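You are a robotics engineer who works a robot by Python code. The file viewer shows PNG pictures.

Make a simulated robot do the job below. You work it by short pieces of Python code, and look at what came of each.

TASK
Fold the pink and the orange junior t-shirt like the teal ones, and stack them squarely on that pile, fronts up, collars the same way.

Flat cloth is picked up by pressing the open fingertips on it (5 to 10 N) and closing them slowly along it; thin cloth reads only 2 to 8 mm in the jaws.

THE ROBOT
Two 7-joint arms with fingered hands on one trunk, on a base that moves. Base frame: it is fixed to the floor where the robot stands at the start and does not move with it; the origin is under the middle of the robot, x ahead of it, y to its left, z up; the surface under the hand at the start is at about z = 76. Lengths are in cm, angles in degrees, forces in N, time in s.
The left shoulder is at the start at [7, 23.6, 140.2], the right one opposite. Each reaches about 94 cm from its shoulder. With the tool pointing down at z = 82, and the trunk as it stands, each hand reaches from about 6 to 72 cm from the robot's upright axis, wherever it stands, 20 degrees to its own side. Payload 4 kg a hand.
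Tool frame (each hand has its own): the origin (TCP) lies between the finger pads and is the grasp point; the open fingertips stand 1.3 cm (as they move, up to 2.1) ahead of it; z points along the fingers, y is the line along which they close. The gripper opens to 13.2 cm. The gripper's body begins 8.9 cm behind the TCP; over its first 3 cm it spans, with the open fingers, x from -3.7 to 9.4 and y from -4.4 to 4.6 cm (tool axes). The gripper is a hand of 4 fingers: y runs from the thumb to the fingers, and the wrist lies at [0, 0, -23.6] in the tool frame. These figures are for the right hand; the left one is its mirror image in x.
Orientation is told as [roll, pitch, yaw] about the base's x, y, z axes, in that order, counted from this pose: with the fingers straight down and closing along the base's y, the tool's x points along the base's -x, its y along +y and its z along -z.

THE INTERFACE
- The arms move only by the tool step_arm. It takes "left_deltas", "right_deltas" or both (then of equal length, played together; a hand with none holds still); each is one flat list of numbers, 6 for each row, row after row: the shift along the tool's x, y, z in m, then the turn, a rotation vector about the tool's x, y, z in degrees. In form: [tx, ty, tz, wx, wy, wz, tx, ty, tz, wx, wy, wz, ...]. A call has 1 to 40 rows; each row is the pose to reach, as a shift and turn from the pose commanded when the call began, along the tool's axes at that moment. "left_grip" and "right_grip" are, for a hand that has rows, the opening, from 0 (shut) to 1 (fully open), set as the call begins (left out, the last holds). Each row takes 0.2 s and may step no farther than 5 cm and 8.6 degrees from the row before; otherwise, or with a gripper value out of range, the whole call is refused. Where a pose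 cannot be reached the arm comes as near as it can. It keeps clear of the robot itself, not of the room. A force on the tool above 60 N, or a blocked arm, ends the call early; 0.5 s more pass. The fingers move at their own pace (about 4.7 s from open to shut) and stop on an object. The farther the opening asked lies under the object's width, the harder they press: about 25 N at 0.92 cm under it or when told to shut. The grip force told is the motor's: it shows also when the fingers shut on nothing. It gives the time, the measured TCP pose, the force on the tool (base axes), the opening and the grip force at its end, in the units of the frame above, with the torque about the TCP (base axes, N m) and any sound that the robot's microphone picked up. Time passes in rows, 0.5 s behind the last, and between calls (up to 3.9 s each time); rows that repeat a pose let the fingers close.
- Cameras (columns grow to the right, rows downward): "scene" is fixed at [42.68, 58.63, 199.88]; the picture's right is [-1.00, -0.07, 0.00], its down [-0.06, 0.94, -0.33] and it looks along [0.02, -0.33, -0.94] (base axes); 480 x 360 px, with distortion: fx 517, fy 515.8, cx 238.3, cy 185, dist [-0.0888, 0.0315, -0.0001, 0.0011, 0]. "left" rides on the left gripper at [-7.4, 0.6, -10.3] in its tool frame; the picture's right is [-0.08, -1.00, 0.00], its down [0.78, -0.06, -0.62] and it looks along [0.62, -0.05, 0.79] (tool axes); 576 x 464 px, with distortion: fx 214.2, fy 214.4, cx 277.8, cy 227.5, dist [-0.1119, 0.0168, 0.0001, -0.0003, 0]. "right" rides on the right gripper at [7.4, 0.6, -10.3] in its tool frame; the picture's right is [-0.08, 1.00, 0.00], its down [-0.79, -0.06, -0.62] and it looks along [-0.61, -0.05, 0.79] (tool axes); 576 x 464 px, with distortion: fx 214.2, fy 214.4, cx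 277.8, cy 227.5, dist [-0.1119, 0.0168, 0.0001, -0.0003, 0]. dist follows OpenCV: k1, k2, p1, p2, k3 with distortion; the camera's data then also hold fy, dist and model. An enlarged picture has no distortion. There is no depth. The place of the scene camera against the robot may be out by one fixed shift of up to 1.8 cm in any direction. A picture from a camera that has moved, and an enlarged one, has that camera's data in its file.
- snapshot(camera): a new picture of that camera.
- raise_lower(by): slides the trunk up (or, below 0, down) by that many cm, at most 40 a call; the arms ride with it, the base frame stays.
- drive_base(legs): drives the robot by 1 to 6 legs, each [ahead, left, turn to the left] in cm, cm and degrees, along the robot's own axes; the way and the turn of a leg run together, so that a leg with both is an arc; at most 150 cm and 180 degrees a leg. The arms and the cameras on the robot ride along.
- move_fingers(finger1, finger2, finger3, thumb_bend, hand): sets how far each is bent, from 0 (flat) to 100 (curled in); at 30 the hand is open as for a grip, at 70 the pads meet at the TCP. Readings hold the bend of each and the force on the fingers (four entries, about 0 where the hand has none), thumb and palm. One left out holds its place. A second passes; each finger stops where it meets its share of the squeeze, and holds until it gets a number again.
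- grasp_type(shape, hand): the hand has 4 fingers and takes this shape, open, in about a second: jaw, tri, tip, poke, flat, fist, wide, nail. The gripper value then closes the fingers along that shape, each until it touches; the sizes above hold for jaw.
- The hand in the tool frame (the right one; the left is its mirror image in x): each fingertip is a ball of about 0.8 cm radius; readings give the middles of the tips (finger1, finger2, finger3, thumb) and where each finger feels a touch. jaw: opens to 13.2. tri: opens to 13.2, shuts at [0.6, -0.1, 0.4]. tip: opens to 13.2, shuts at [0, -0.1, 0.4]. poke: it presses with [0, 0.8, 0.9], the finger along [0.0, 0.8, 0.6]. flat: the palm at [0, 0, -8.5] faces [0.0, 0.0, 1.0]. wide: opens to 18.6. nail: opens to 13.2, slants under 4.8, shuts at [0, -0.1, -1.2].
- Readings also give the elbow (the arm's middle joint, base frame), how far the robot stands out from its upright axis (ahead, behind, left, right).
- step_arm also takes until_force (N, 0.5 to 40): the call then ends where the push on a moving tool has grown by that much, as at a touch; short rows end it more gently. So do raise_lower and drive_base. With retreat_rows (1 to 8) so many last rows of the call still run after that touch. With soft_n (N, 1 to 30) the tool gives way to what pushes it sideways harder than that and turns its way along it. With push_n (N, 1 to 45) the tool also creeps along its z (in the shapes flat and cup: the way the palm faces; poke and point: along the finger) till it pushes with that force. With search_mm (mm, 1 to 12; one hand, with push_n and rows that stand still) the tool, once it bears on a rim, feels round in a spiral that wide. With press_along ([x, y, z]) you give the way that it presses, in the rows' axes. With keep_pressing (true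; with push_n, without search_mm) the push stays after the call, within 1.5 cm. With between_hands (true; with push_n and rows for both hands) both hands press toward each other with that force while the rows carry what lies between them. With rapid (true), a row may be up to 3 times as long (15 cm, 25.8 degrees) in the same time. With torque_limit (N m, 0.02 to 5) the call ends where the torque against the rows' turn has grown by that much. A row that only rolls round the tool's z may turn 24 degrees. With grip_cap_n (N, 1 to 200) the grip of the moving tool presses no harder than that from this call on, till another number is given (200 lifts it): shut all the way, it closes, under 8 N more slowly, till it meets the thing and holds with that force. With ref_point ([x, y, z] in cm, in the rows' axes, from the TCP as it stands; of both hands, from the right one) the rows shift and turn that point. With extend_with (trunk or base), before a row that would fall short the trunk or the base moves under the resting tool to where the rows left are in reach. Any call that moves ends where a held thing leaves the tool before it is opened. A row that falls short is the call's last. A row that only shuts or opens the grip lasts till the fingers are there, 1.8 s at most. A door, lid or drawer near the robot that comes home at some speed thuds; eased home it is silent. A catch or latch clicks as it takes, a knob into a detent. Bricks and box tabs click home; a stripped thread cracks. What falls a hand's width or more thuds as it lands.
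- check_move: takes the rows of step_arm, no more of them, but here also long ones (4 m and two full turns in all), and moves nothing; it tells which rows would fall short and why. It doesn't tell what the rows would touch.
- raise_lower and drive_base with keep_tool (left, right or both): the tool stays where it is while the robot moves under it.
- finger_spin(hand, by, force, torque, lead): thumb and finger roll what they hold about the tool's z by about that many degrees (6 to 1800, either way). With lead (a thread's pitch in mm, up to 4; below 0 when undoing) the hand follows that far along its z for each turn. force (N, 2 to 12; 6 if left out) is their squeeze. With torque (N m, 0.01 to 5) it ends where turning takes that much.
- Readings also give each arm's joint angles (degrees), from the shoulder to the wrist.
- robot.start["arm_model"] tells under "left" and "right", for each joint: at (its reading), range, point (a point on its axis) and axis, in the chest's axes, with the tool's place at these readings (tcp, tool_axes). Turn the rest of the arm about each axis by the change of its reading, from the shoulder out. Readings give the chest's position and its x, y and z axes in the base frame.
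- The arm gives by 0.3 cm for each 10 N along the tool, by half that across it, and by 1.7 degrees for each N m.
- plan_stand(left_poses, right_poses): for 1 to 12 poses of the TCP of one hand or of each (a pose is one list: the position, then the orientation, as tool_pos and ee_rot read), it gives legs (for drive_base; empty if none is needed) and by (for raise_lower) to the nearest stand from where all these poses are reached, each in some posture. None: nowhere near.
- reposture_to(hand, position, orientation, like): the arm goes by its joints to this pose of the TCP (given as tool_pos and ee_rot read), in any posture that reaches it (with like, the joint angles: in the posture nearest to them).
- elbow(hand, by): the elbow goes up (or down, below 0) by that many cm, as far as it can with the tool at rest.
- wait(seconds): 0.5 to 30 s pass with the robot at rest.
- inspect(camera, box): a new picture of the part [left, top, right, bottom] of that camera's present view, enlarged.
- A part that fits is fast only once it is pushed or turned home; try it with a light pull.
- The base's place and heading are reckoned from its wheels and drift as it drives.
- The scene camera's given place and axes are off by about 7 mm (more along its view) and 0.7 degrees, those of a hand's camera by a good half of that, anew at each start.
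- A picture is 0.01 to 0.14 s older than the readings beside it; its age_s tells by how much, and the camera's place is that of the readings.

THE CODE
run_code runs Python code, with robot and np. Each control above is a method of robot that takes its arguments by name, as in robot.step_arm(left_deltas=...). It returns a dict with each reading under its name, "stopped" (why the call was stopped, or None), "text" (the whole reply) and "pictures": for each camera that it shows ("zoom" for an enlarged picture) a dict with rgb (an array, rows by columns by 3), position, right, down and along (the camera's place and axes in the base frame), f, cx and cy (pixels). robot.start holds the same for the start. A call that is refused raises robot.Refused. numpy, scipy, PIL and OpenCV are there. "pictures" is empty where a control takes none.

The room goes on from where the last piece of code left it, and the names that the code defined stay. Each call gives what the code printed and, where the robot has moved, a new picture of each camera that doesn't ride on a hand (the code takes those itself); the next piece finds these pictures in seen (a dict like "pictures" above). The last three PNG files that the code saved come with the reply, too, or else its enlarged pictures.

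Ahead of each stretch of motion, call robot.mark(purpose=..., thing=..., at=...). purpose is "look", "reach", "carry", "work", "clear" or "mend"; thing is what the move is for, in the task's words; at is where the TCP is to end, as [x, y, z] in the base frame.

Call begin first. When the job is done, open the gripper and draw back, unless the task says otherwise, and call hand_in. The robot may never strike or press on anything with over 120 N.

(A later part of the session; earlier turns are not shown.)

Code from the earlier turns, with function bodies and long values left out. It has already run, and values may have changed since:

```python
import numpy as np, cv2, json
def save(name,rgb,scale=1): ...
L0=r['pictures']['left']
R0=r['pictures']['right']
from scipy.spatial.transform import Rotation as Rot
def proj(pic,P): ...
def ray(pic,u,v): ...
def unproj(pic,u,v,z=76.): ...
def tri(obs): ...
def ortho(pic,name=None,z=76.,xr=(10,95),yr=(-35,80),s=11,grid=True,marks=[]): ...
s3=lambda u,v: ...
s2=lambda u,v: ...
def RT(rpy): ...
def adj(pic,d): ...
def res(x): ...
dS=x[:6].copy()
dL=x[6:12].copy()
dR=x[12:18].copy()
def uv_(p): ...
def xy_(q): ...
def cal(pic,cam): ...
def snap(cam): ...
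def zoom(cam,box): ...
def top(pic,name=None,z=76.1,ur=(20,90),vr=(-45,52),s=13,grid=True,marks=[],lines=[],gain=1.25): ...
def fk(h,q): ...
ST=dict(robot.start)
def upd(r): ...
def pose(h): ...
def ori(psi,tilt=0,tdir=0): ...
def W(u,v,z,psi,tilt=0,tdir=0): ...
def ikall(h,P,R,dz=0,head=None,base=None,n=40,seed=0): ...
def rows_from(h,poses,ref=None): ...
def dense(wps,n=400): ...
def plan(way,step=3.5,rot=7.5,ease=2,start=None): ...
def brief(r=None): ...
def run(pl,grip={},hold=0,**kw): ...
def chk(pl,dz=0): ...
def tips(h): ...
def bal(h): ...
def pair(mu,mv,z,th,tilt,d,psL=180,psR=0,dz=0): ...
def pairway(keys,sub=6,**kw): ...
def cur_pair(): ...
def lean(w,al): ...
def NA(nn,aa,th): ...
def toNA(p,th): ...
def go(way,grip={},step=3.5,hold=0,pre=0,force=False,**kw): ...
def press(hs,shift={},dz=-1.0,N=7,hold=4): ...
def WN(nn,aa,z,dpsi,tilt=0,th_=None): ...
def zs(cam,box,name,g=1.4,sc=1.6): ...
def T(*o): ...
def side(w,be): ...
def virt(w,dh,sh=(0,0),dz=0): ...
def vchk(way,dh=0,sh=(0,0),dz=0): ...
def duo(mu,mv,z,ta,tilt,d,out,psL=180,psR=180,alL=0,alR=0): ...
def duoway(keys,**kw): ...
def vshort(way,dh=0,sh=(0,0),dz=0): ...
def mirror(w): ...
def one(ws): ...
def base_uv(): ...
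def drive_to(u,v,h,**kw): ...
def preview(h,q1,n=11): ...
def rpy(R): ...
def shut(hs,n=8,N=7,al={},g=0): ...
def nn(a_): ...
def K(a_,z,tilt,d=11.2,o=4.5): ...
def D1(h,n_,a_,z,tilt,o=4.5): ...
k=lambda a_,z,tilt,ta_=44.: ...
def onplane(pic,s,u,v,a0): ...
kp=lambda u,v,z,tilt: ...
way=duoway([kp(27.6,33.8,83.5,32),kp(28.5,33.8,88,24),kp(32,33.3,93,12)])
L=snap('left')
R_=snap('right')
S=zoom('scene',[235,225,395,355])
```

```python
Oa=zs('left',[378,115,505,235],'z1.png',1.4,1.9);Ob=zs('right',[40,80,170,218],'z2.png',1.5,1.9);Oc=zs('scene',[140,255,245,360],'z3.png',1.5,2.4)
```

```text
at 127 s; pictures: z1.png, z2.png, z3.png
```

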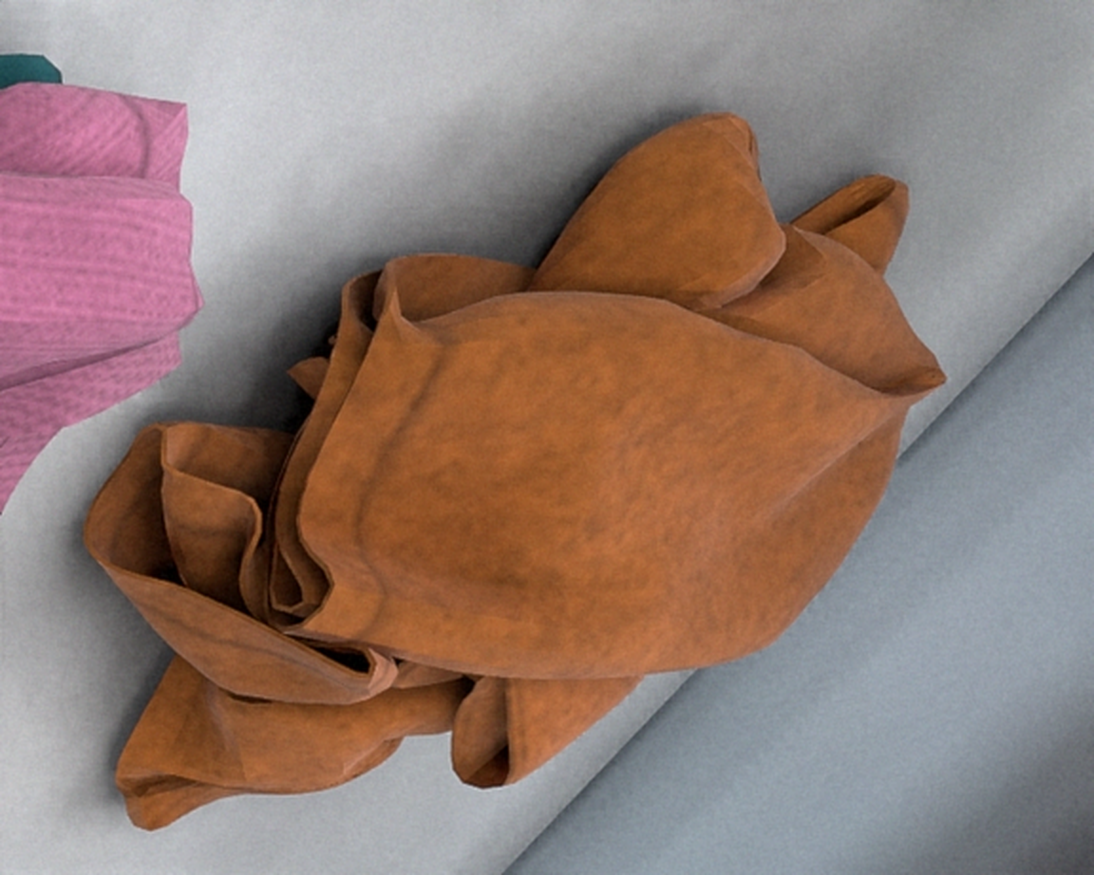

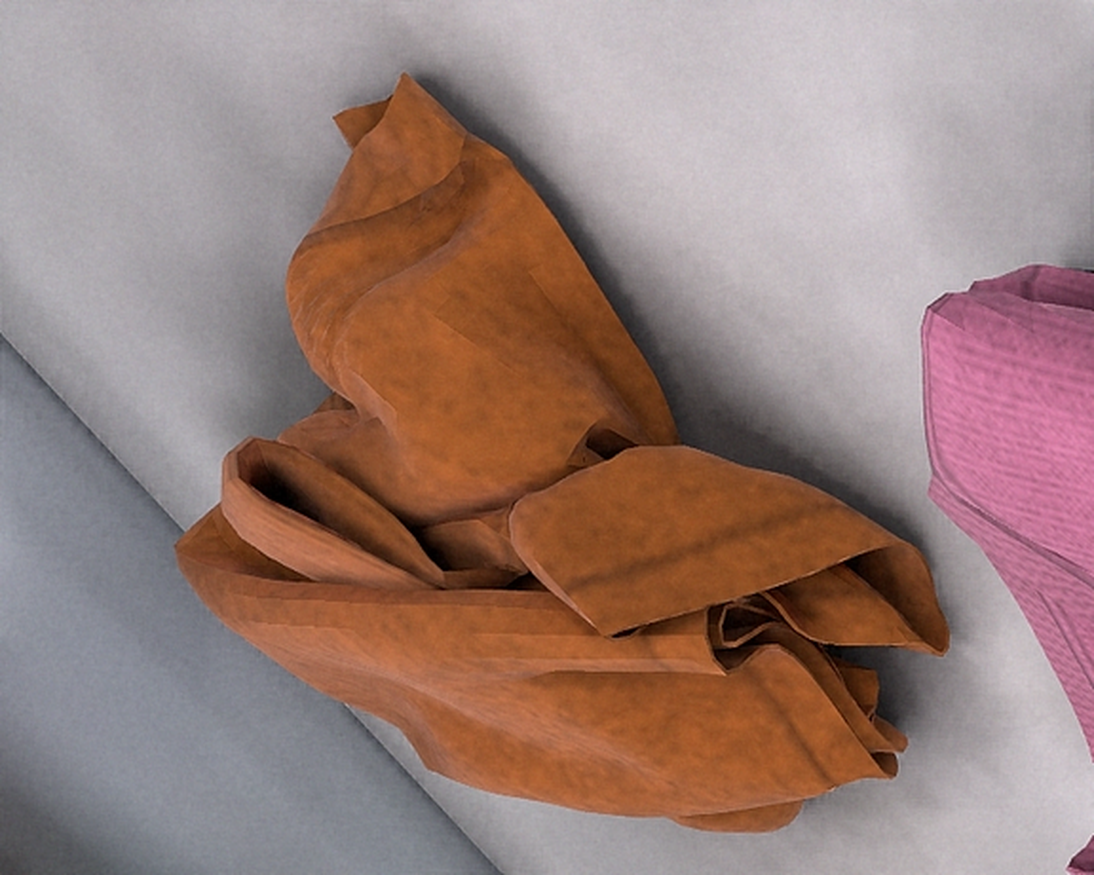

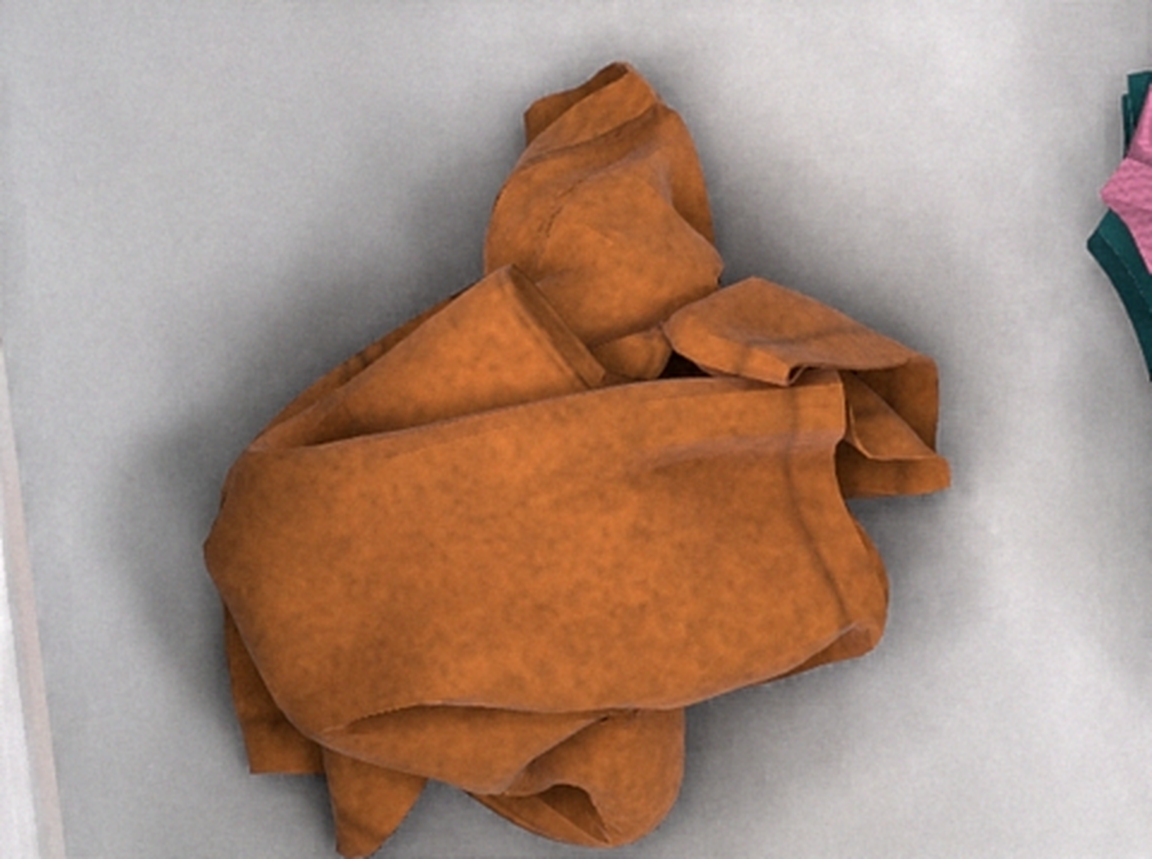

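```python
OFF=np.array([.35,.45,0.])   # odometry frame minus true frame, table axes
def cal(pic,cam):
    if cam=='scene': return adj(pic,dS+np.r_[xy_(OFF),0,0,0])
    d,p0=(dL,L0) if cam=='left' else (dR,R0)
    A0=np.array([p0['right'],p0['down'],p0['along']]).T; A=np.array([pic['right'],pic['down'],pic['along']]).T
    M=A@A0.T
    return adj(pic,np.r_[M@d[:3],M@d[3:]])
def T(*o):
    P,e=tri([(p,(u+.5)/s-.5,(v+.5)/s-.5) for p,s,u,v in o]);return uv_(P),np.round(e,2)
Oc=zoom('scene',[140,255,245,360])
print('corner',T((Oc,2.4,948,478),(Ob,1.9,945,652),(Oa,1.9,160,425)))
print('bend',T((Oc,2.4,935,360),(Ob,1.9,912,547),(Oa,1.9,85,540)))
print('uturn',T((Oc,2.4,790,383),(Ob,1.9,615,636),(Oa,1.9,385,680)))
print('band right',T((Oc,2.4,840,380),(Ob,1.9,712,607),(Oa,1.9,290,630)))
print('band left',T((Oc,2.4,865,625),(Ob,1.9,893,775),(Oa,1.9,385,300)))
print('tube',T((Oc,2.4,510,268),(Ob,1.9,240,445),(Oa,1.9,495,786)))
print('collar?',T((Oc,2.4,620,63),(Ob,1.9,403,73),(Oa,1.9,130,815)))
a_=zs('left',[385,168,432,215],'z1.png',1.6,2);b_=zs('right',[112,160,165,205],'z2.png',1.7,2);c_=zs('scene',[205,283,245,318],'z3.png',1.6,2.4)
```

```text
corner (array([55.83, 35.36, 76.71]), array([0.15, 0.15, 0.18]))
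bend (array([55.53, 32.04, 76.53]), array([0.19, 0.13, 0.14]))
uturn (array([59.71, 32.12, 82.68]), array([0.25, 0.16, 0.14]))
band right (array([58.41, 32.18, 80.82]), array([0.19, 0.17, 0.03]))
band left (array([58.78, 39.12, 78.08]), array([0.31, 0.24, 0.22]))
tube (array([66.94, 27.76, 82.53]), array([0.17, 0.24, 0.23]))
collar? (array([63.24, 21.44, 76.38]), array([0.15, 0.29, 0.21]))
at 127 s; pictures: z1.png, z2.png, z3.png
```

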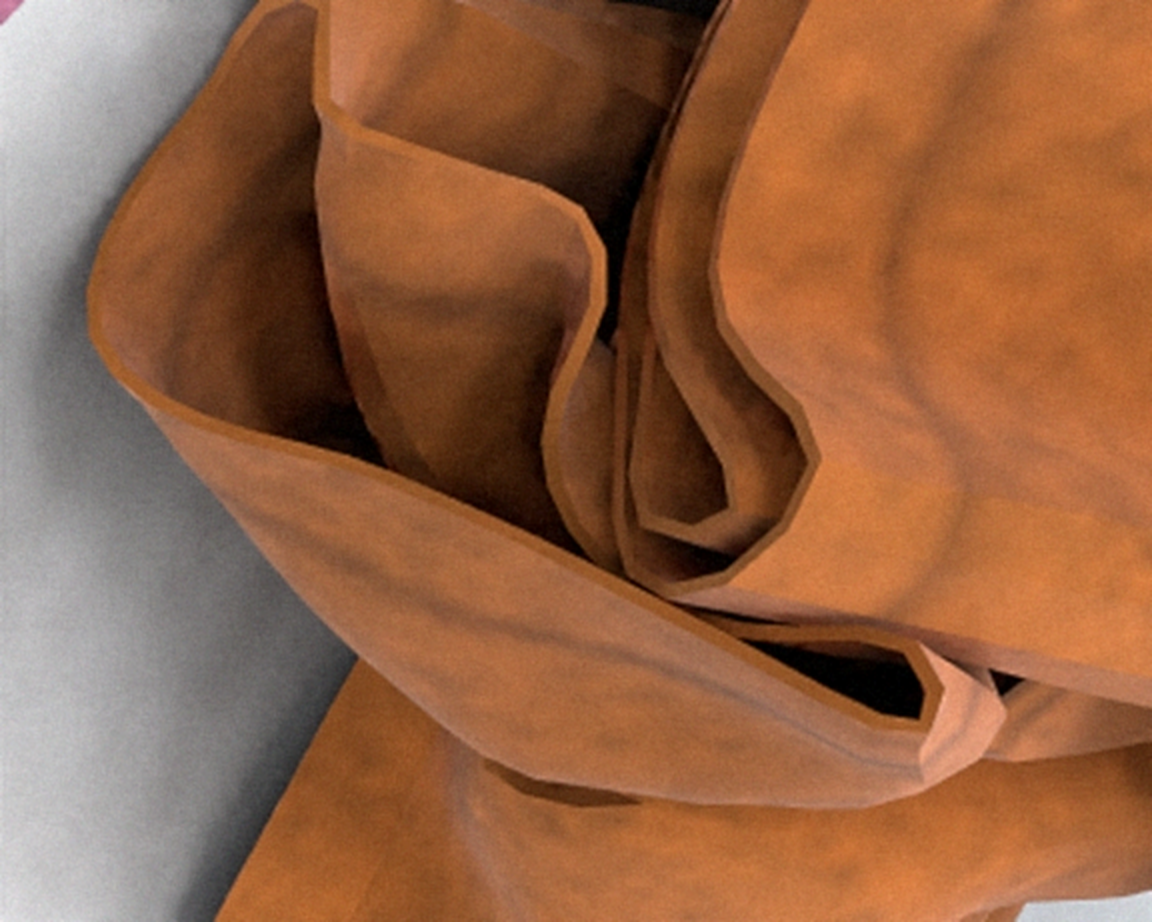

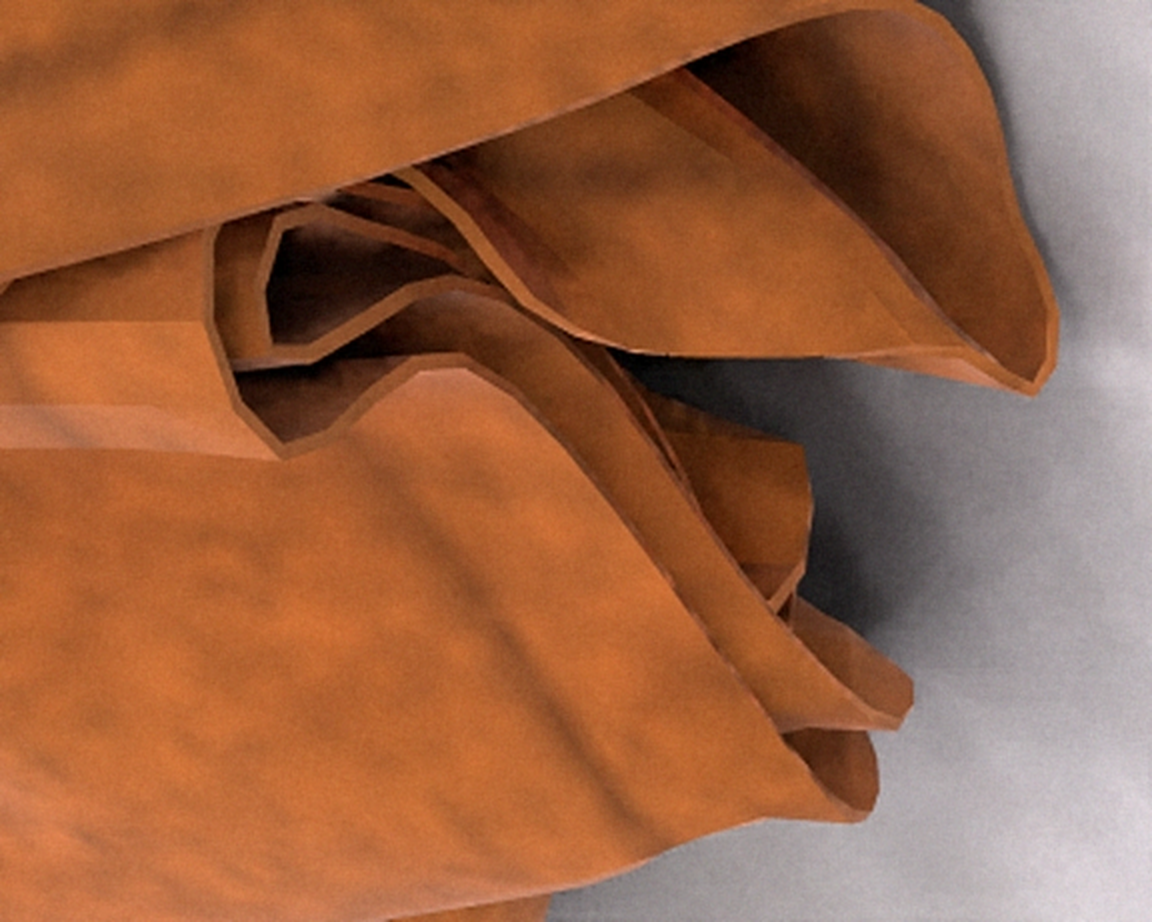

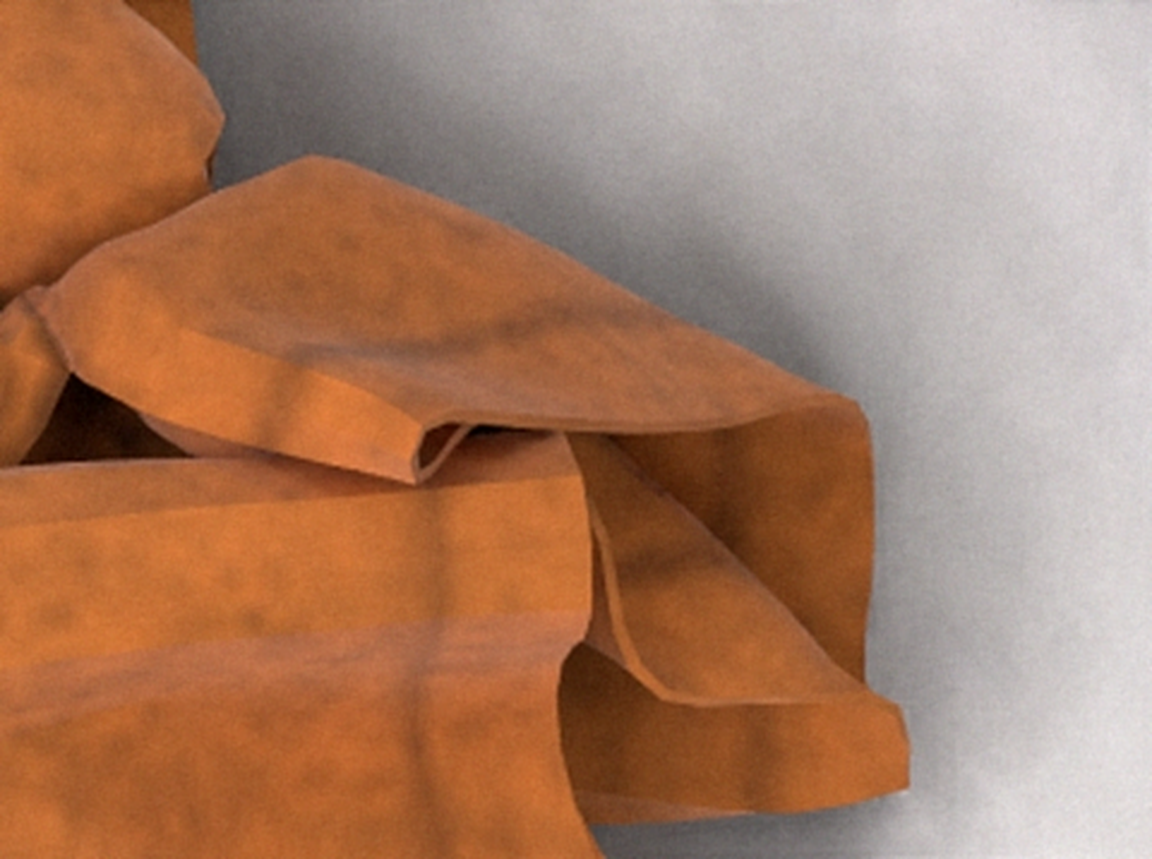

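```python
robot.mark(purpose='reach',thing='orange t-shirt',at=list(xy_([60.4,40.4,77.6])))
drive_to(1,10,5)
way=dict(left=[W(52,36,90,230,6,0),W(60,40.4,83.5,270,0,0)],right=[W(42,4,94,185,12,0),W(43,-6,96,185,12,0)])
r=go(way,grip=dict(left=.27))
L=snap('left');save('l.png',L['rgb'],1.7)
a_=zs('left',[160,120,400,330],'z1.png',1.5,2)
c_=zs('scene',[140,255,245,360],'z3.png',1.5,2.4)
```

```text
leg [  7.9 -13.5  -0.6] base uvh [1.1  9.73 4.7 ]
left uvz [41.39 25.81 93.06] psi -178 z-axis [ 0.21 -0.07 -0.97] F [0.0, -0.5, -0.7] w 4.68 gf 0.1 ff [0.0, 0.0, 0.1, 0.0, 0.0, 0.0] 
    q [77.0, 39.9, -98.5, 127.0, -76.1, -29.8, -9.3] elb [ 33.  56. 128.]
right uvz [41.8  13.79 92.99] psi -178 z-axis [ 0.2   0.09 -0.97] F [-0.1, 0.2, -0.2] w 4.78 gf 0.0 ff [0.1, 0.0, 0.0, 0.0, 0.1, 0.0] 
    q [93.1, 8.1, -115.3, 116.5, -65.6, -21.0, 18.3] elb [ 45. -12. 136.]
t 128.9 stopped None base [-1.45, 9.68, 19.7] chest z 135.04
left uvz [60.05 40.61 83.53] psi -90 z-axis [ 0. -0. -1.] F [-0.2, 0.4, 0.2] w 3.56 gf 0.0 ff [0.0, 0.0, 0.0, 0.1, 0.0, 0.0] 
    q [73.2, 29.6, -97.9, 60.2, -68.4, -4.9, 25.9] elb [ 35.  51. 126.]
right uvz [42.97 -5.79 96.02] psi -175 z-axis [ 0.21 -0.   -0.98] F [-0.1, 0.1, -0.1] w 4.78 gf 0.0 ff [0.1, 0.1, 0.0, 0.1, 0.0, 0.0] 
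    q [101.7, 39.5, -123.6, 134.1, -65.6, -23.3, -0.5] elb [ 40. -31. 139.]
t 132.8 stopped None base [-1.45, 9.68, 19.8] chest z 135.24
at 133 s; pictures: scene, l.png, z1.png, z3.png
```

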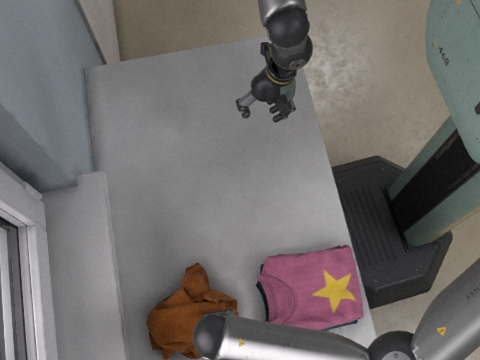

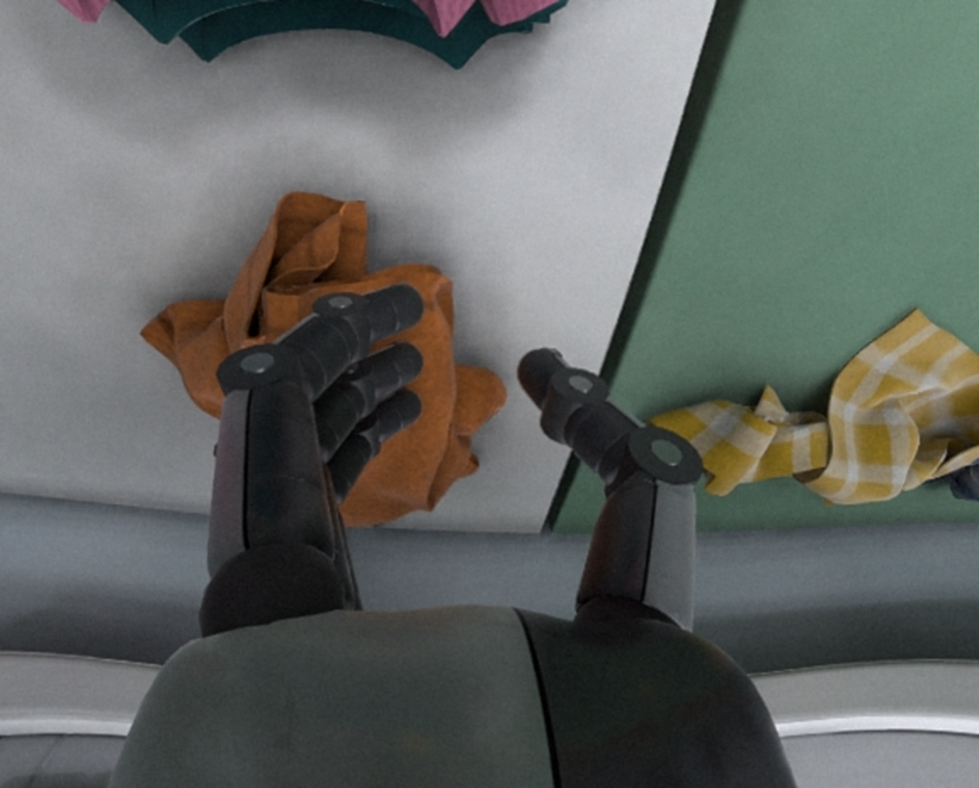

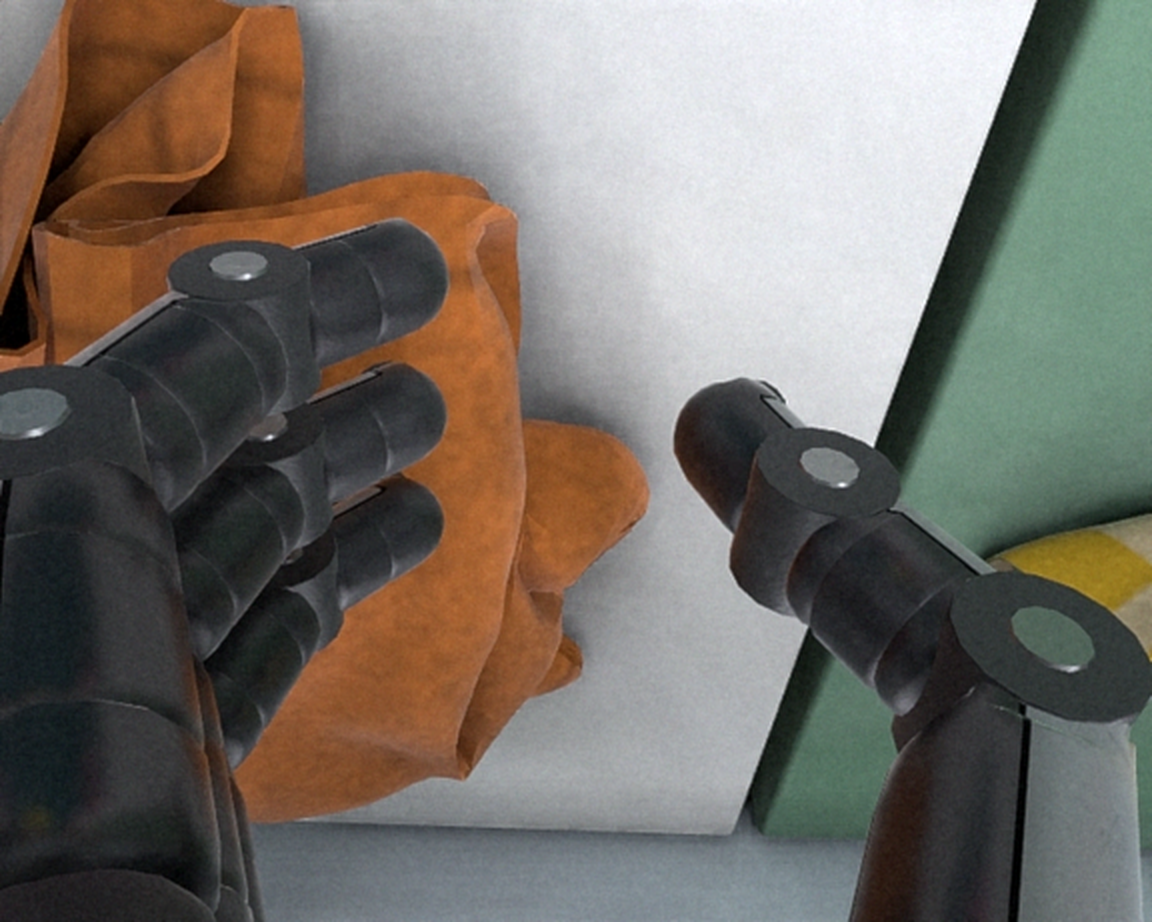

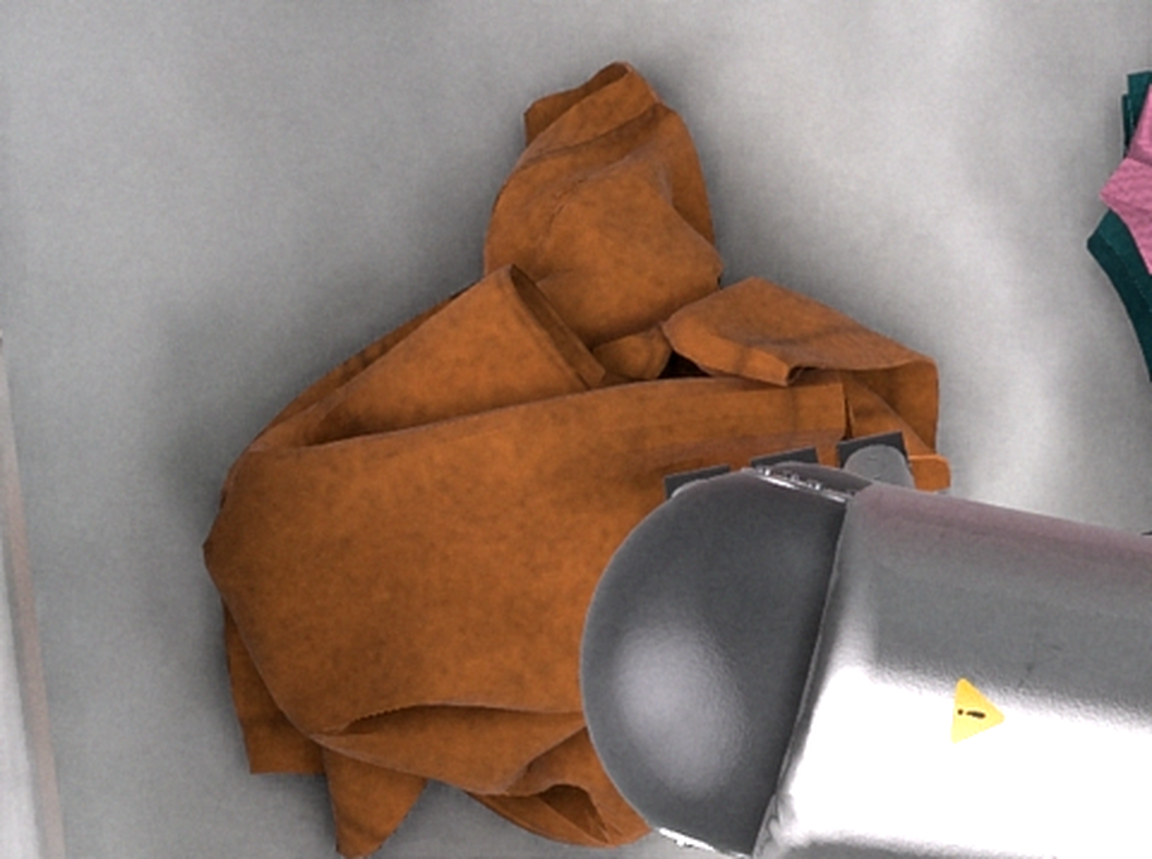

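```python
L=snap('left');brief()
top(L,'l.png',z=77.6,ur=(46,72),vr=(24,48),s=32,marks=tips('left'),gain=1.4)
print('sleeve corner',uv_(unproj(a_,(295+.5)/2-.5,(8+.5)/2-.5,76.7)))
print('band left',T((a_,2,480,225),(Ob,1.9,893,775),(Oa,1.9,385,300)))
print('inner',T((a_,2,440,173),(Ob,1.9,905,745),(Oa,1.9,345,290)))
print('cornerA',T((Ob,1.9,878,672),(Oa,1.9,290,372)))
```

```text
left uvz [60.05 40.61 83.53] psi -90 z-axis [ 0. -0. -1.] F [-0.2, 0.4, 0.2] w 3.56 gf 0.0 ff [0.0, 0.0, 0.0, 0.1, 0.0, 0.0] 
    q [73.2, 29.6, -97.9, 60.2, -68.4, -4.9, 25.9] elb [ 35.  51. 126.]
right uvz [42.97 -5.79 96.02] psi -175 z-axis [ 0.21 -0.   -0.98] F [-0.1, 0.1, -0.1] w 4.78 gf 0.0 ff [0.1, 0.1, 0.0, 0.1, 0.0, 0.0] 
    q [101.7, 39.5, -123.6, 134.1, -65.6, -23.3, -0.5] elb [ 40. -31. 139.]
t 132.8 stopped None base [-1.45, 9.68, 19.8] chest z 135.24
sleeve corner [56.   35.83 76.7 ]
band left (array([58.97, 39.29, 77.99]), array([0.23, 0.17, 0.27]))
inner (array([58.63, 38.75, 77.1 ]), array([0.35, 0.21, 0.36]))
cornerA (array([59.34, 36.73, 76.18]), array([0.09, 0.09]))
at 133 s; pictures: l.png
```

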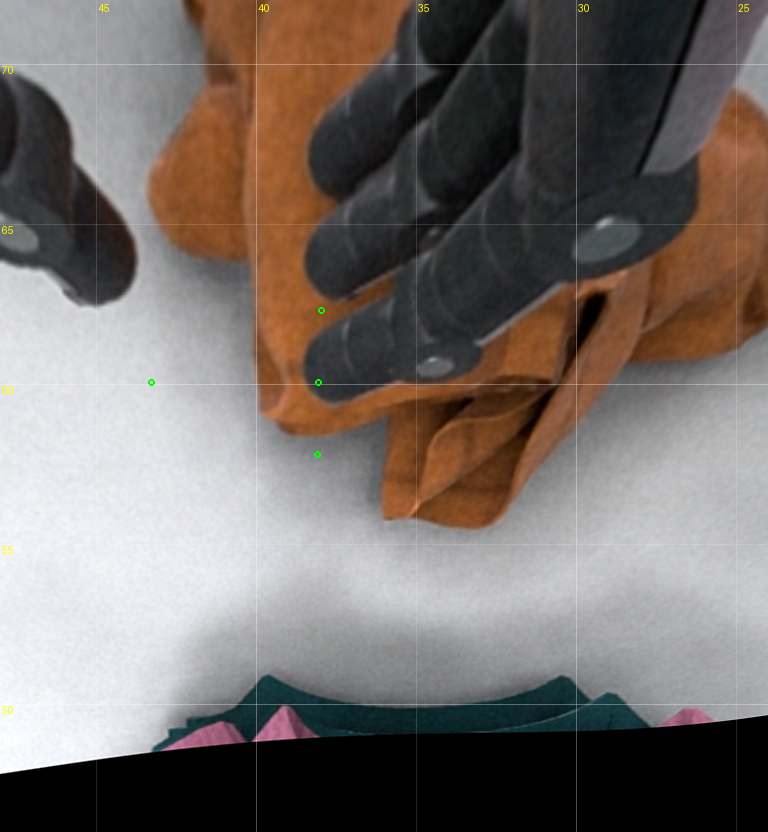

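```python
OFF=np.array([.5,.9,0.])
robot.mark(purpose='reach',thing='orange t-shirt',at=list(xy_([60.8,38.4,77.6])))
upd(robot.move_fingers(finger1=69,finger2=69,finger3=69,hand='left'))
pl=plan(dict(left=[W(60.6,38.8,81.5,270),lean(W(60.8,38.4,78.4,270),-2)]),step=2)
r=run(pl,hold=5,push_n=6);print(ST['left_tool_pos'],ST['left_contact_force'],ST['left_finger forces'],bal('left'),[t.round(1) for t in tips('left')])
a_=zs('left',[180,130,380,300],'z1.png',1.5,1.6)
upd(robot.move_fingers(finger2=72,thumb_bend=78,hand='left'));brief();print(ST['left_bend'],ST['left_fingertips'])
b_=zs('left',[180,130,380,300],'z2.png',1.5,1.6)
```

```text
[48.82, 52.76, 77.89] [-1.2, 0.0, 6.0] [0.1, 0.0, 0.0, 0.0, 0.1, 0.0] [2.32 2.  ] [array([58.4, 37.3, 77.4]), array([60.7, 37.4, 77.4]), array([63.1, 37.5, 77.4]), array([60.8, 41. , 77.4])]
left uvz [60.82 38.36 77.88] psi -90 z-axis [ 0.   -0.04 -1.  ] F [-1.1, 1.2, 5.9] w 1.17 gf 0.1 ff [0.1, 0.0, 0.0, 0.0, 0.1, 0.0] 
    q [67.9, 22.2, -99.0, 46.9, -62.3, -1.6, 20.8] elb [ 36.  46. 122.]
right uvz [42.95 -5.84 96.05] psi -175 z-axis [ 0.21 -0.   -0.98] F [-0.3, 0.1, 0.2] w 4.78 gf 0.0 ff [0.0, 0.1, 0.0, 0.0, 0.1, 0.1] 
    q [101.8, 39.5, -123.5, 134.1, -65.6, -23.2, -0.6] elb [ 40. -31. 139.]
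t 136.7 stopped None base [-1.45, 9.68, 19.8] chest z 135.23
[69.0, 69.0, 70.0, 73.0] [[-2.4, 1.01, 0.51], [-0.06, 1.02, 0.52], [2.3, 0.81, 0.49], [0.02, -0.27, -0.24]]
at 137 s; pictures: scene, z1.png, z2.png
```

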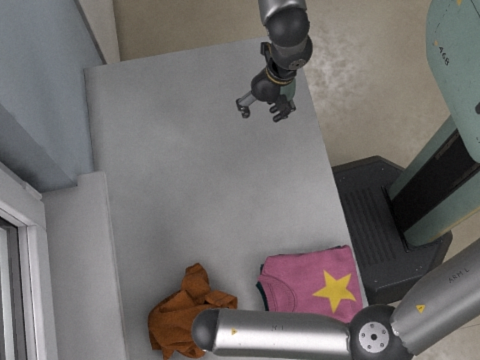

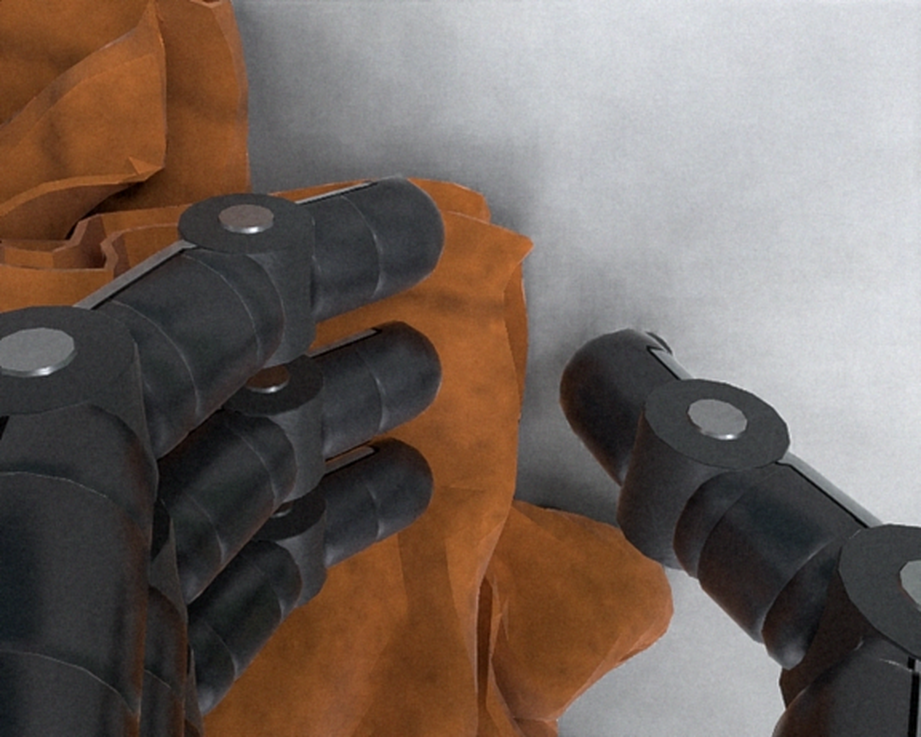

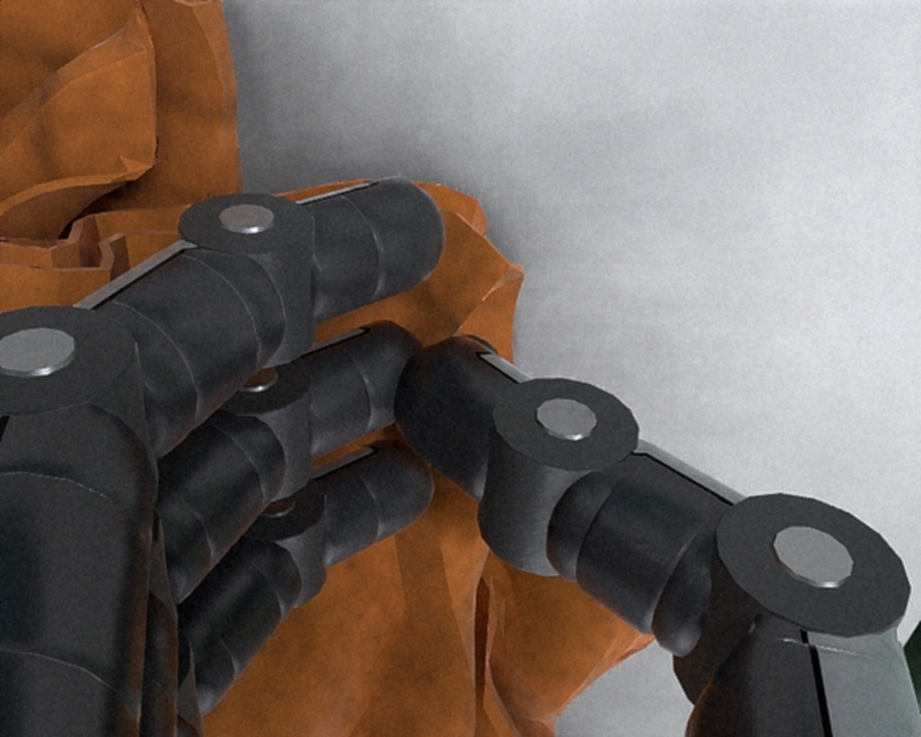

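```python
robot.mark(purpose='mend',thing='orange t-shirt',at=list(xy_([60.8,38.2,77.6])))
upd(robot.move_fingers(finger2=69,thumb_bend=54,hand='left'))
P,R=pose('left');R2=R@Rot.from_euler('xy',[-6,-3],degrees=True).as_matrix();d=xy_([0,-.2,0])
print('finger3 rises by',(R2@[2.3,1,.5])[2]-(R@[2.3,1,.5])[2],'thumb',(R2@[0,-3.5,.4])[2]-(R@[0,-3.5,.4])[2])
if (R2@[2.3,1,.5])[2]<(R2@[-2.3,1,.5])[2]: R2=R@Rot.from_euler('xy',[-6,3],degrees=True).as_matrix()
pl=plan(dict(left=[(P+d,R2)]),rot=4)
r=run(pl,hold=4,push_n=8);print(ST['left_tool_pos'],ST['left_contact_force'],ST['left_finger forces'],bal('left'),[t.round(1) for t in tips('left')])
a_=zs('left',[180,130,380,300],'z1.png',1.5,1.6)
```

```text
finger3 rises by -0.01084436191346172 thumb -0.36014078297393215
[48.86, 52.69, 77.75] [-2.8, 0.1, 7.9] [0.1, 0.0, 0.0, 0.0, 4.6, 0.0] [ 1.42 -2.99] [array([58.5, 37.2, 77.3]), array([60.8, 37.3, 77.5]), array([63.2, 37.4, 77.5]), array([60.9, 41.9, 77. ])]
at 140 s; pictures: scene, z1.png
```

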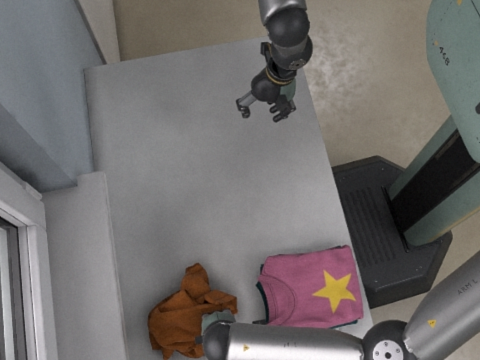

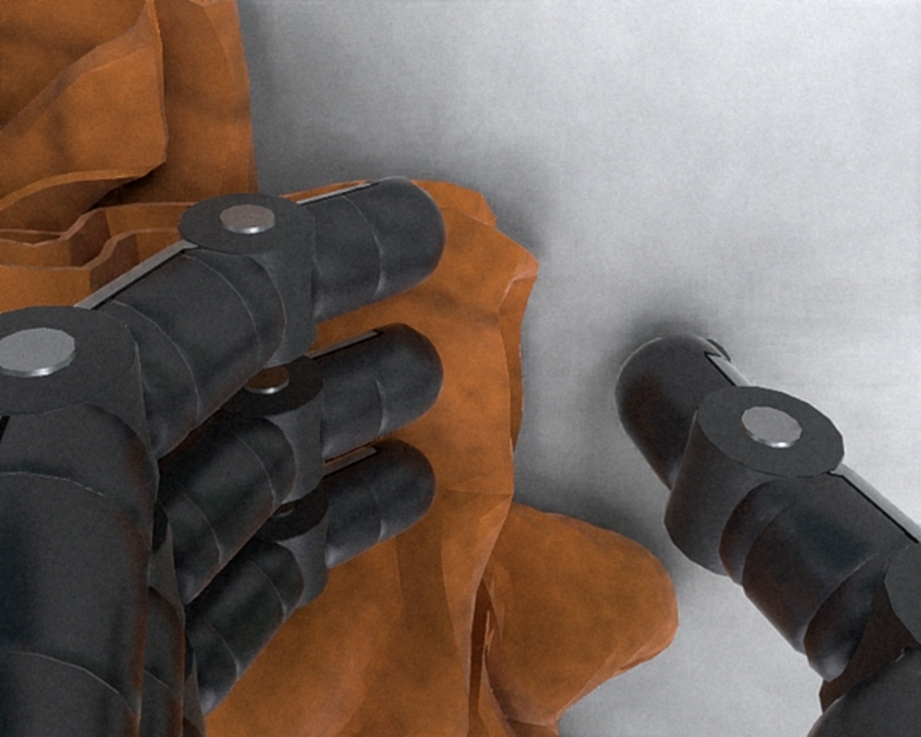

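```python
upd(robot.move_fingers(thumb_bend=62,hand='left'))
r=upd(robot.step_arm(left_deltas=[0,0,0,-1.5,0,0]*4,push_n=9));print(ST['left_tool_pos'],ST['left_contact_force'],ST['left_finger forces'],bal('left'),[t.round(1) for t in tips('left')])
a_=zs('left',[200,140,350,270],'z1.png',1.5,1.6)
upd(robot.move_fingers(finger2=73,thumb_bend=74,hand='left'));brief();print(ST['left_bend'],ST['left_fingertips'])
b_=zs('left',[200,140,350,270],'z2.png',1.5,1.6)
```

```text
[48.89, 52.7, 77.64] [-2.2, 0.6, 8.7] [0.0, 0.0, 0.0, 0.1, 1.5, 0.1] [2.11 0.06] [array([58.5, 37.2, 77.2]), array([60.9, 37.3, 77.4]), array([63.2, 37.4, 77.5]), array([60.9, 39.8, 77. ])]
left uvz [60.88 38.22 77.6 ] psi -90 z-axis [ 0.05 -0.16 -0.99] F [-1.8, 0.9, 8.5] w 1.35 gf 0.0 ff [0.0, 0.1, 0.0, 0.0, 0.0, 0.1] 
    q [65.8, 27.3, -95.9, 50.5, -57.3, 2.2, 18.1] elb [ 35.  49. 122.]
right uvz [42.93 -5.82 96.06] psi -175 z-axis [ 0.21 -0.   -0.98] F [-0.2, 0.1, -0.3] w 4.78 gf 0.1 ff [0.0, 0.0, 0.0, 0.1, 0.0, 0.0] 
    q [101.7, 39.5, -123.5, 134.0, -65.6, -23.2, -0.7] elb [ 40. -31. 139.]
t 142.6 stopped None base [-1.45, 9.68, 19.8] chest z 135.23
[69.0, 70.0, 70.0, 71.0] [[-2.23, 0.85, 0.49], [0.04, 0.89, 0.4], [2.33, 0.84, 0.43], [0.02, -0.72, 0.33]]
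at 143 s; pictures: scene, z1.png, z2.png
```

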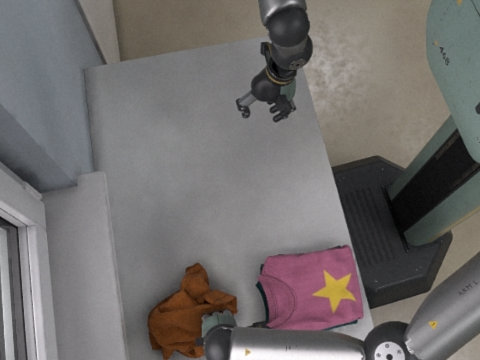

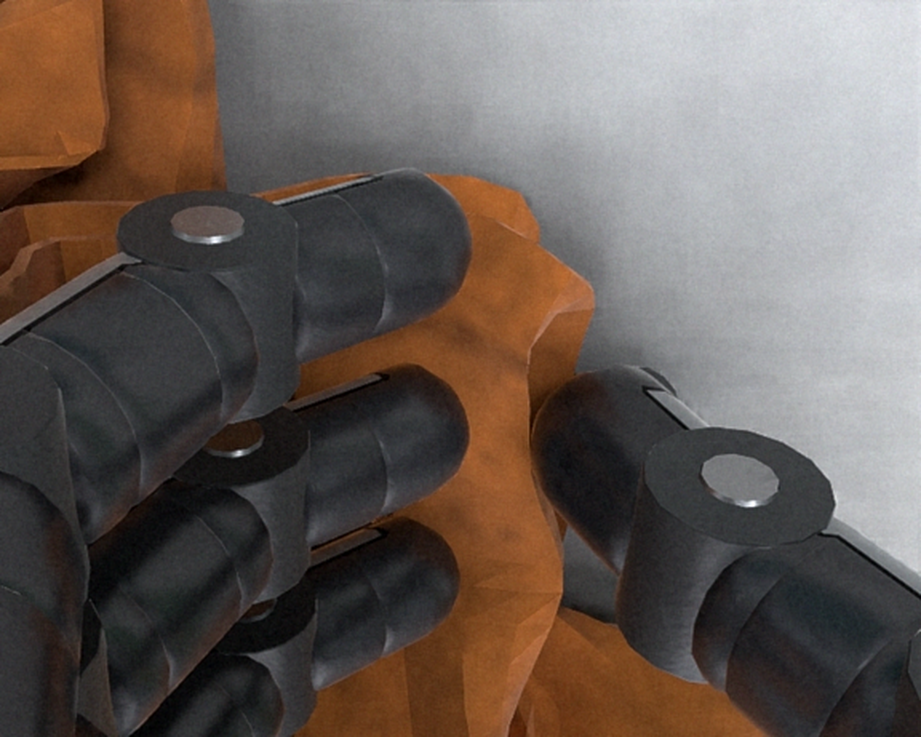

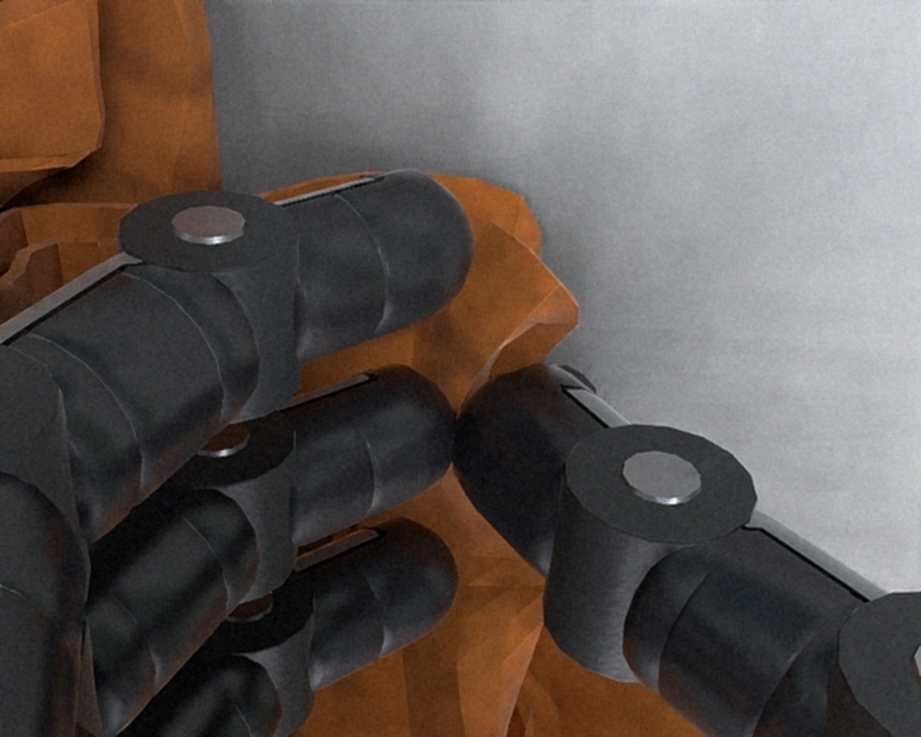

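```python
robot.mark(purpose='work',thing='orange t-shirt',at=list(xy_([61,37.5,83])))
r=go(dict(left=[W(61,37.5,83,270,5,-90)]),step=1.5)
b_=zs('left',[160,110,400,320],'z2.png',1.5,1.8);print(ST['left_bend'],ST['left_fingertips'])
```

```text
left uvz [60.91 37.42 82.7 ] psi -90 z-axis [ 0.   -0.09 -1.  ] F [-0.6, -0.2, -0.2] w 1.27 gf 0.1 ff [0.1, 0.0, 0.0, 0.0, 0.1, 0.1] 
    q [71.1, 27.1, -95.1, 56.3, -66.8, -2.0, 23.8] elb [ 36.  49. 124.]
right uvz [42.98 -5.83 96.05] psi -175 z-axis [ 0.21 -0.   -0.98] F [-0.2, 0.2, -0.1] w 4.78 gf 0.1 ff [0.0, 0.0, 0.1, 0.0, 0.1, 0.0] 
    q [101.8, 39.5, -123.5, 134.1, -65.7, -23.2, -0.5] elb [ 40. -31. 139.]
t 144.2 stopped None base [-1.45, 9.68, 19.8] chest z 135.23
[69.0, 69.0, 69.0, 71.0] [[-2.23, 0.85, 0.49], [-0.02, 1.1, 0.52], [2.34, 0.9, 0.54], [0.01, -0.6, 0.25]]
at 144 s; pictures: scene, z2.png
```

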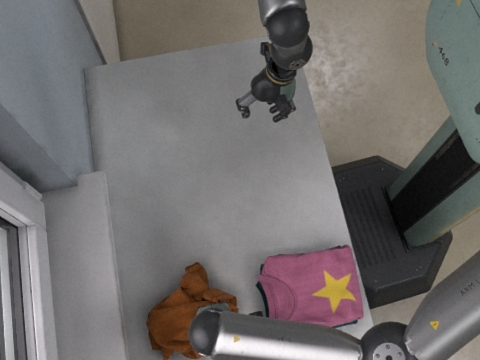

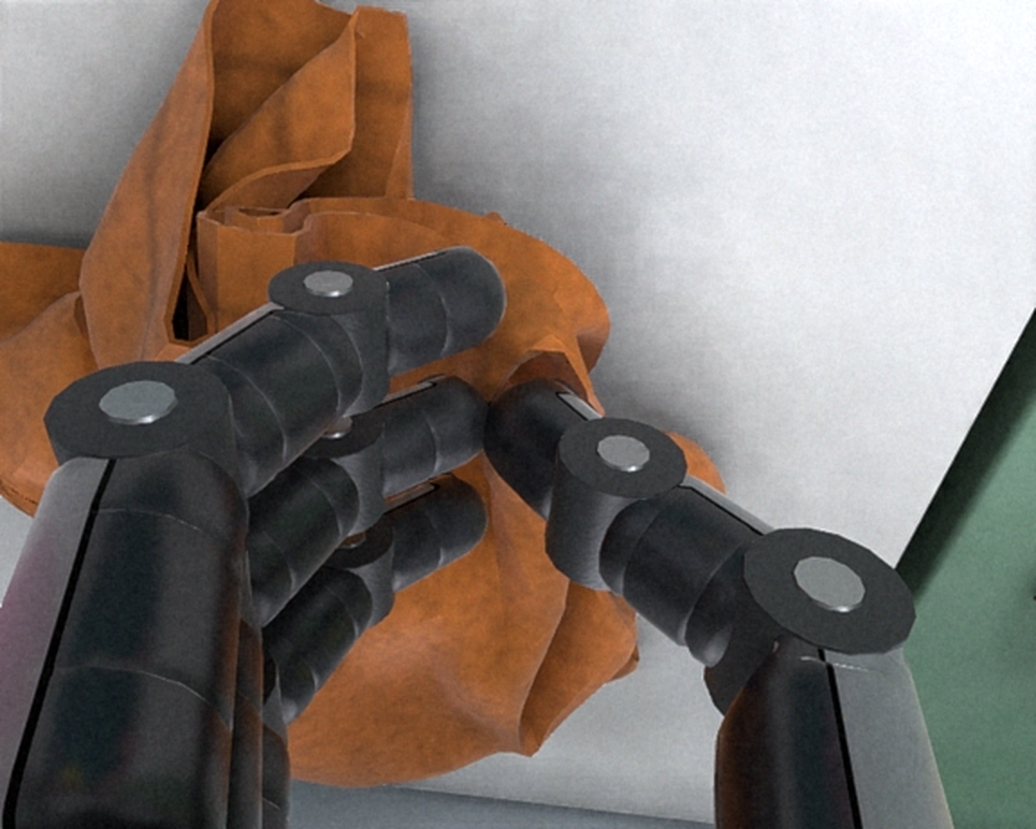

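```python
way=dict(left=[W(62,33,95,255,10,-20),W(61,24,110,228,25,-10),W(57,12,124,200,42,-10)],right=[W(42,-8,96,180,12,0),W(41,-12,96,175,12,0),W(40,-16,96,170,12,0)])
robot.mark(purpose='work',thing='orange t-shirt',at=list(way['left'][-1][0]))
r=go(way,step=2.4)
L=snap('left');R_=snap('right');save('l.png',L['rgb'],1.5);save('r.png',np.clip(R_['rgb']*1.3,0,255).astype(np.uint8),1.5)
```

```text
left uvz [ 61.54  26.55 106.16] psi -123 z-axis [ 0.35 -0.06 -0.93] F [-0.1, -0.8, -1.5] w 1.17 gf 0.0 ff [0.0, 0.0, 0.0, 0.1, 0.0, 0.0] 
    q [97.2, 33.0, -98.1, 100.6, -71.9, -11.5, 27.2] elb [ 36.  52. 138.]
right uvz [ 41.27 -10.91  95.99] psi 176 z-axis [ 0.21  0.   -0.98] F [-0.3, 0.4, -0.4] w 4.78 gf 0.1 ff [0.1, 0.0, 0.0, 0.0, 0.1, 0.0] 
    q [101.1, 52.3, -123.3, 138.6, -67.4, -25.4, 0.1] elb [ 35. -37. 138.]
t 147.6 stopped stopped in row 13 (left hand): the held thing left the tool; the commanded pose is now the measured one base [-1.45, 9.68, 19.8] chest z 134.88
at 148 s; pictures: scene, l.png, r.png
```

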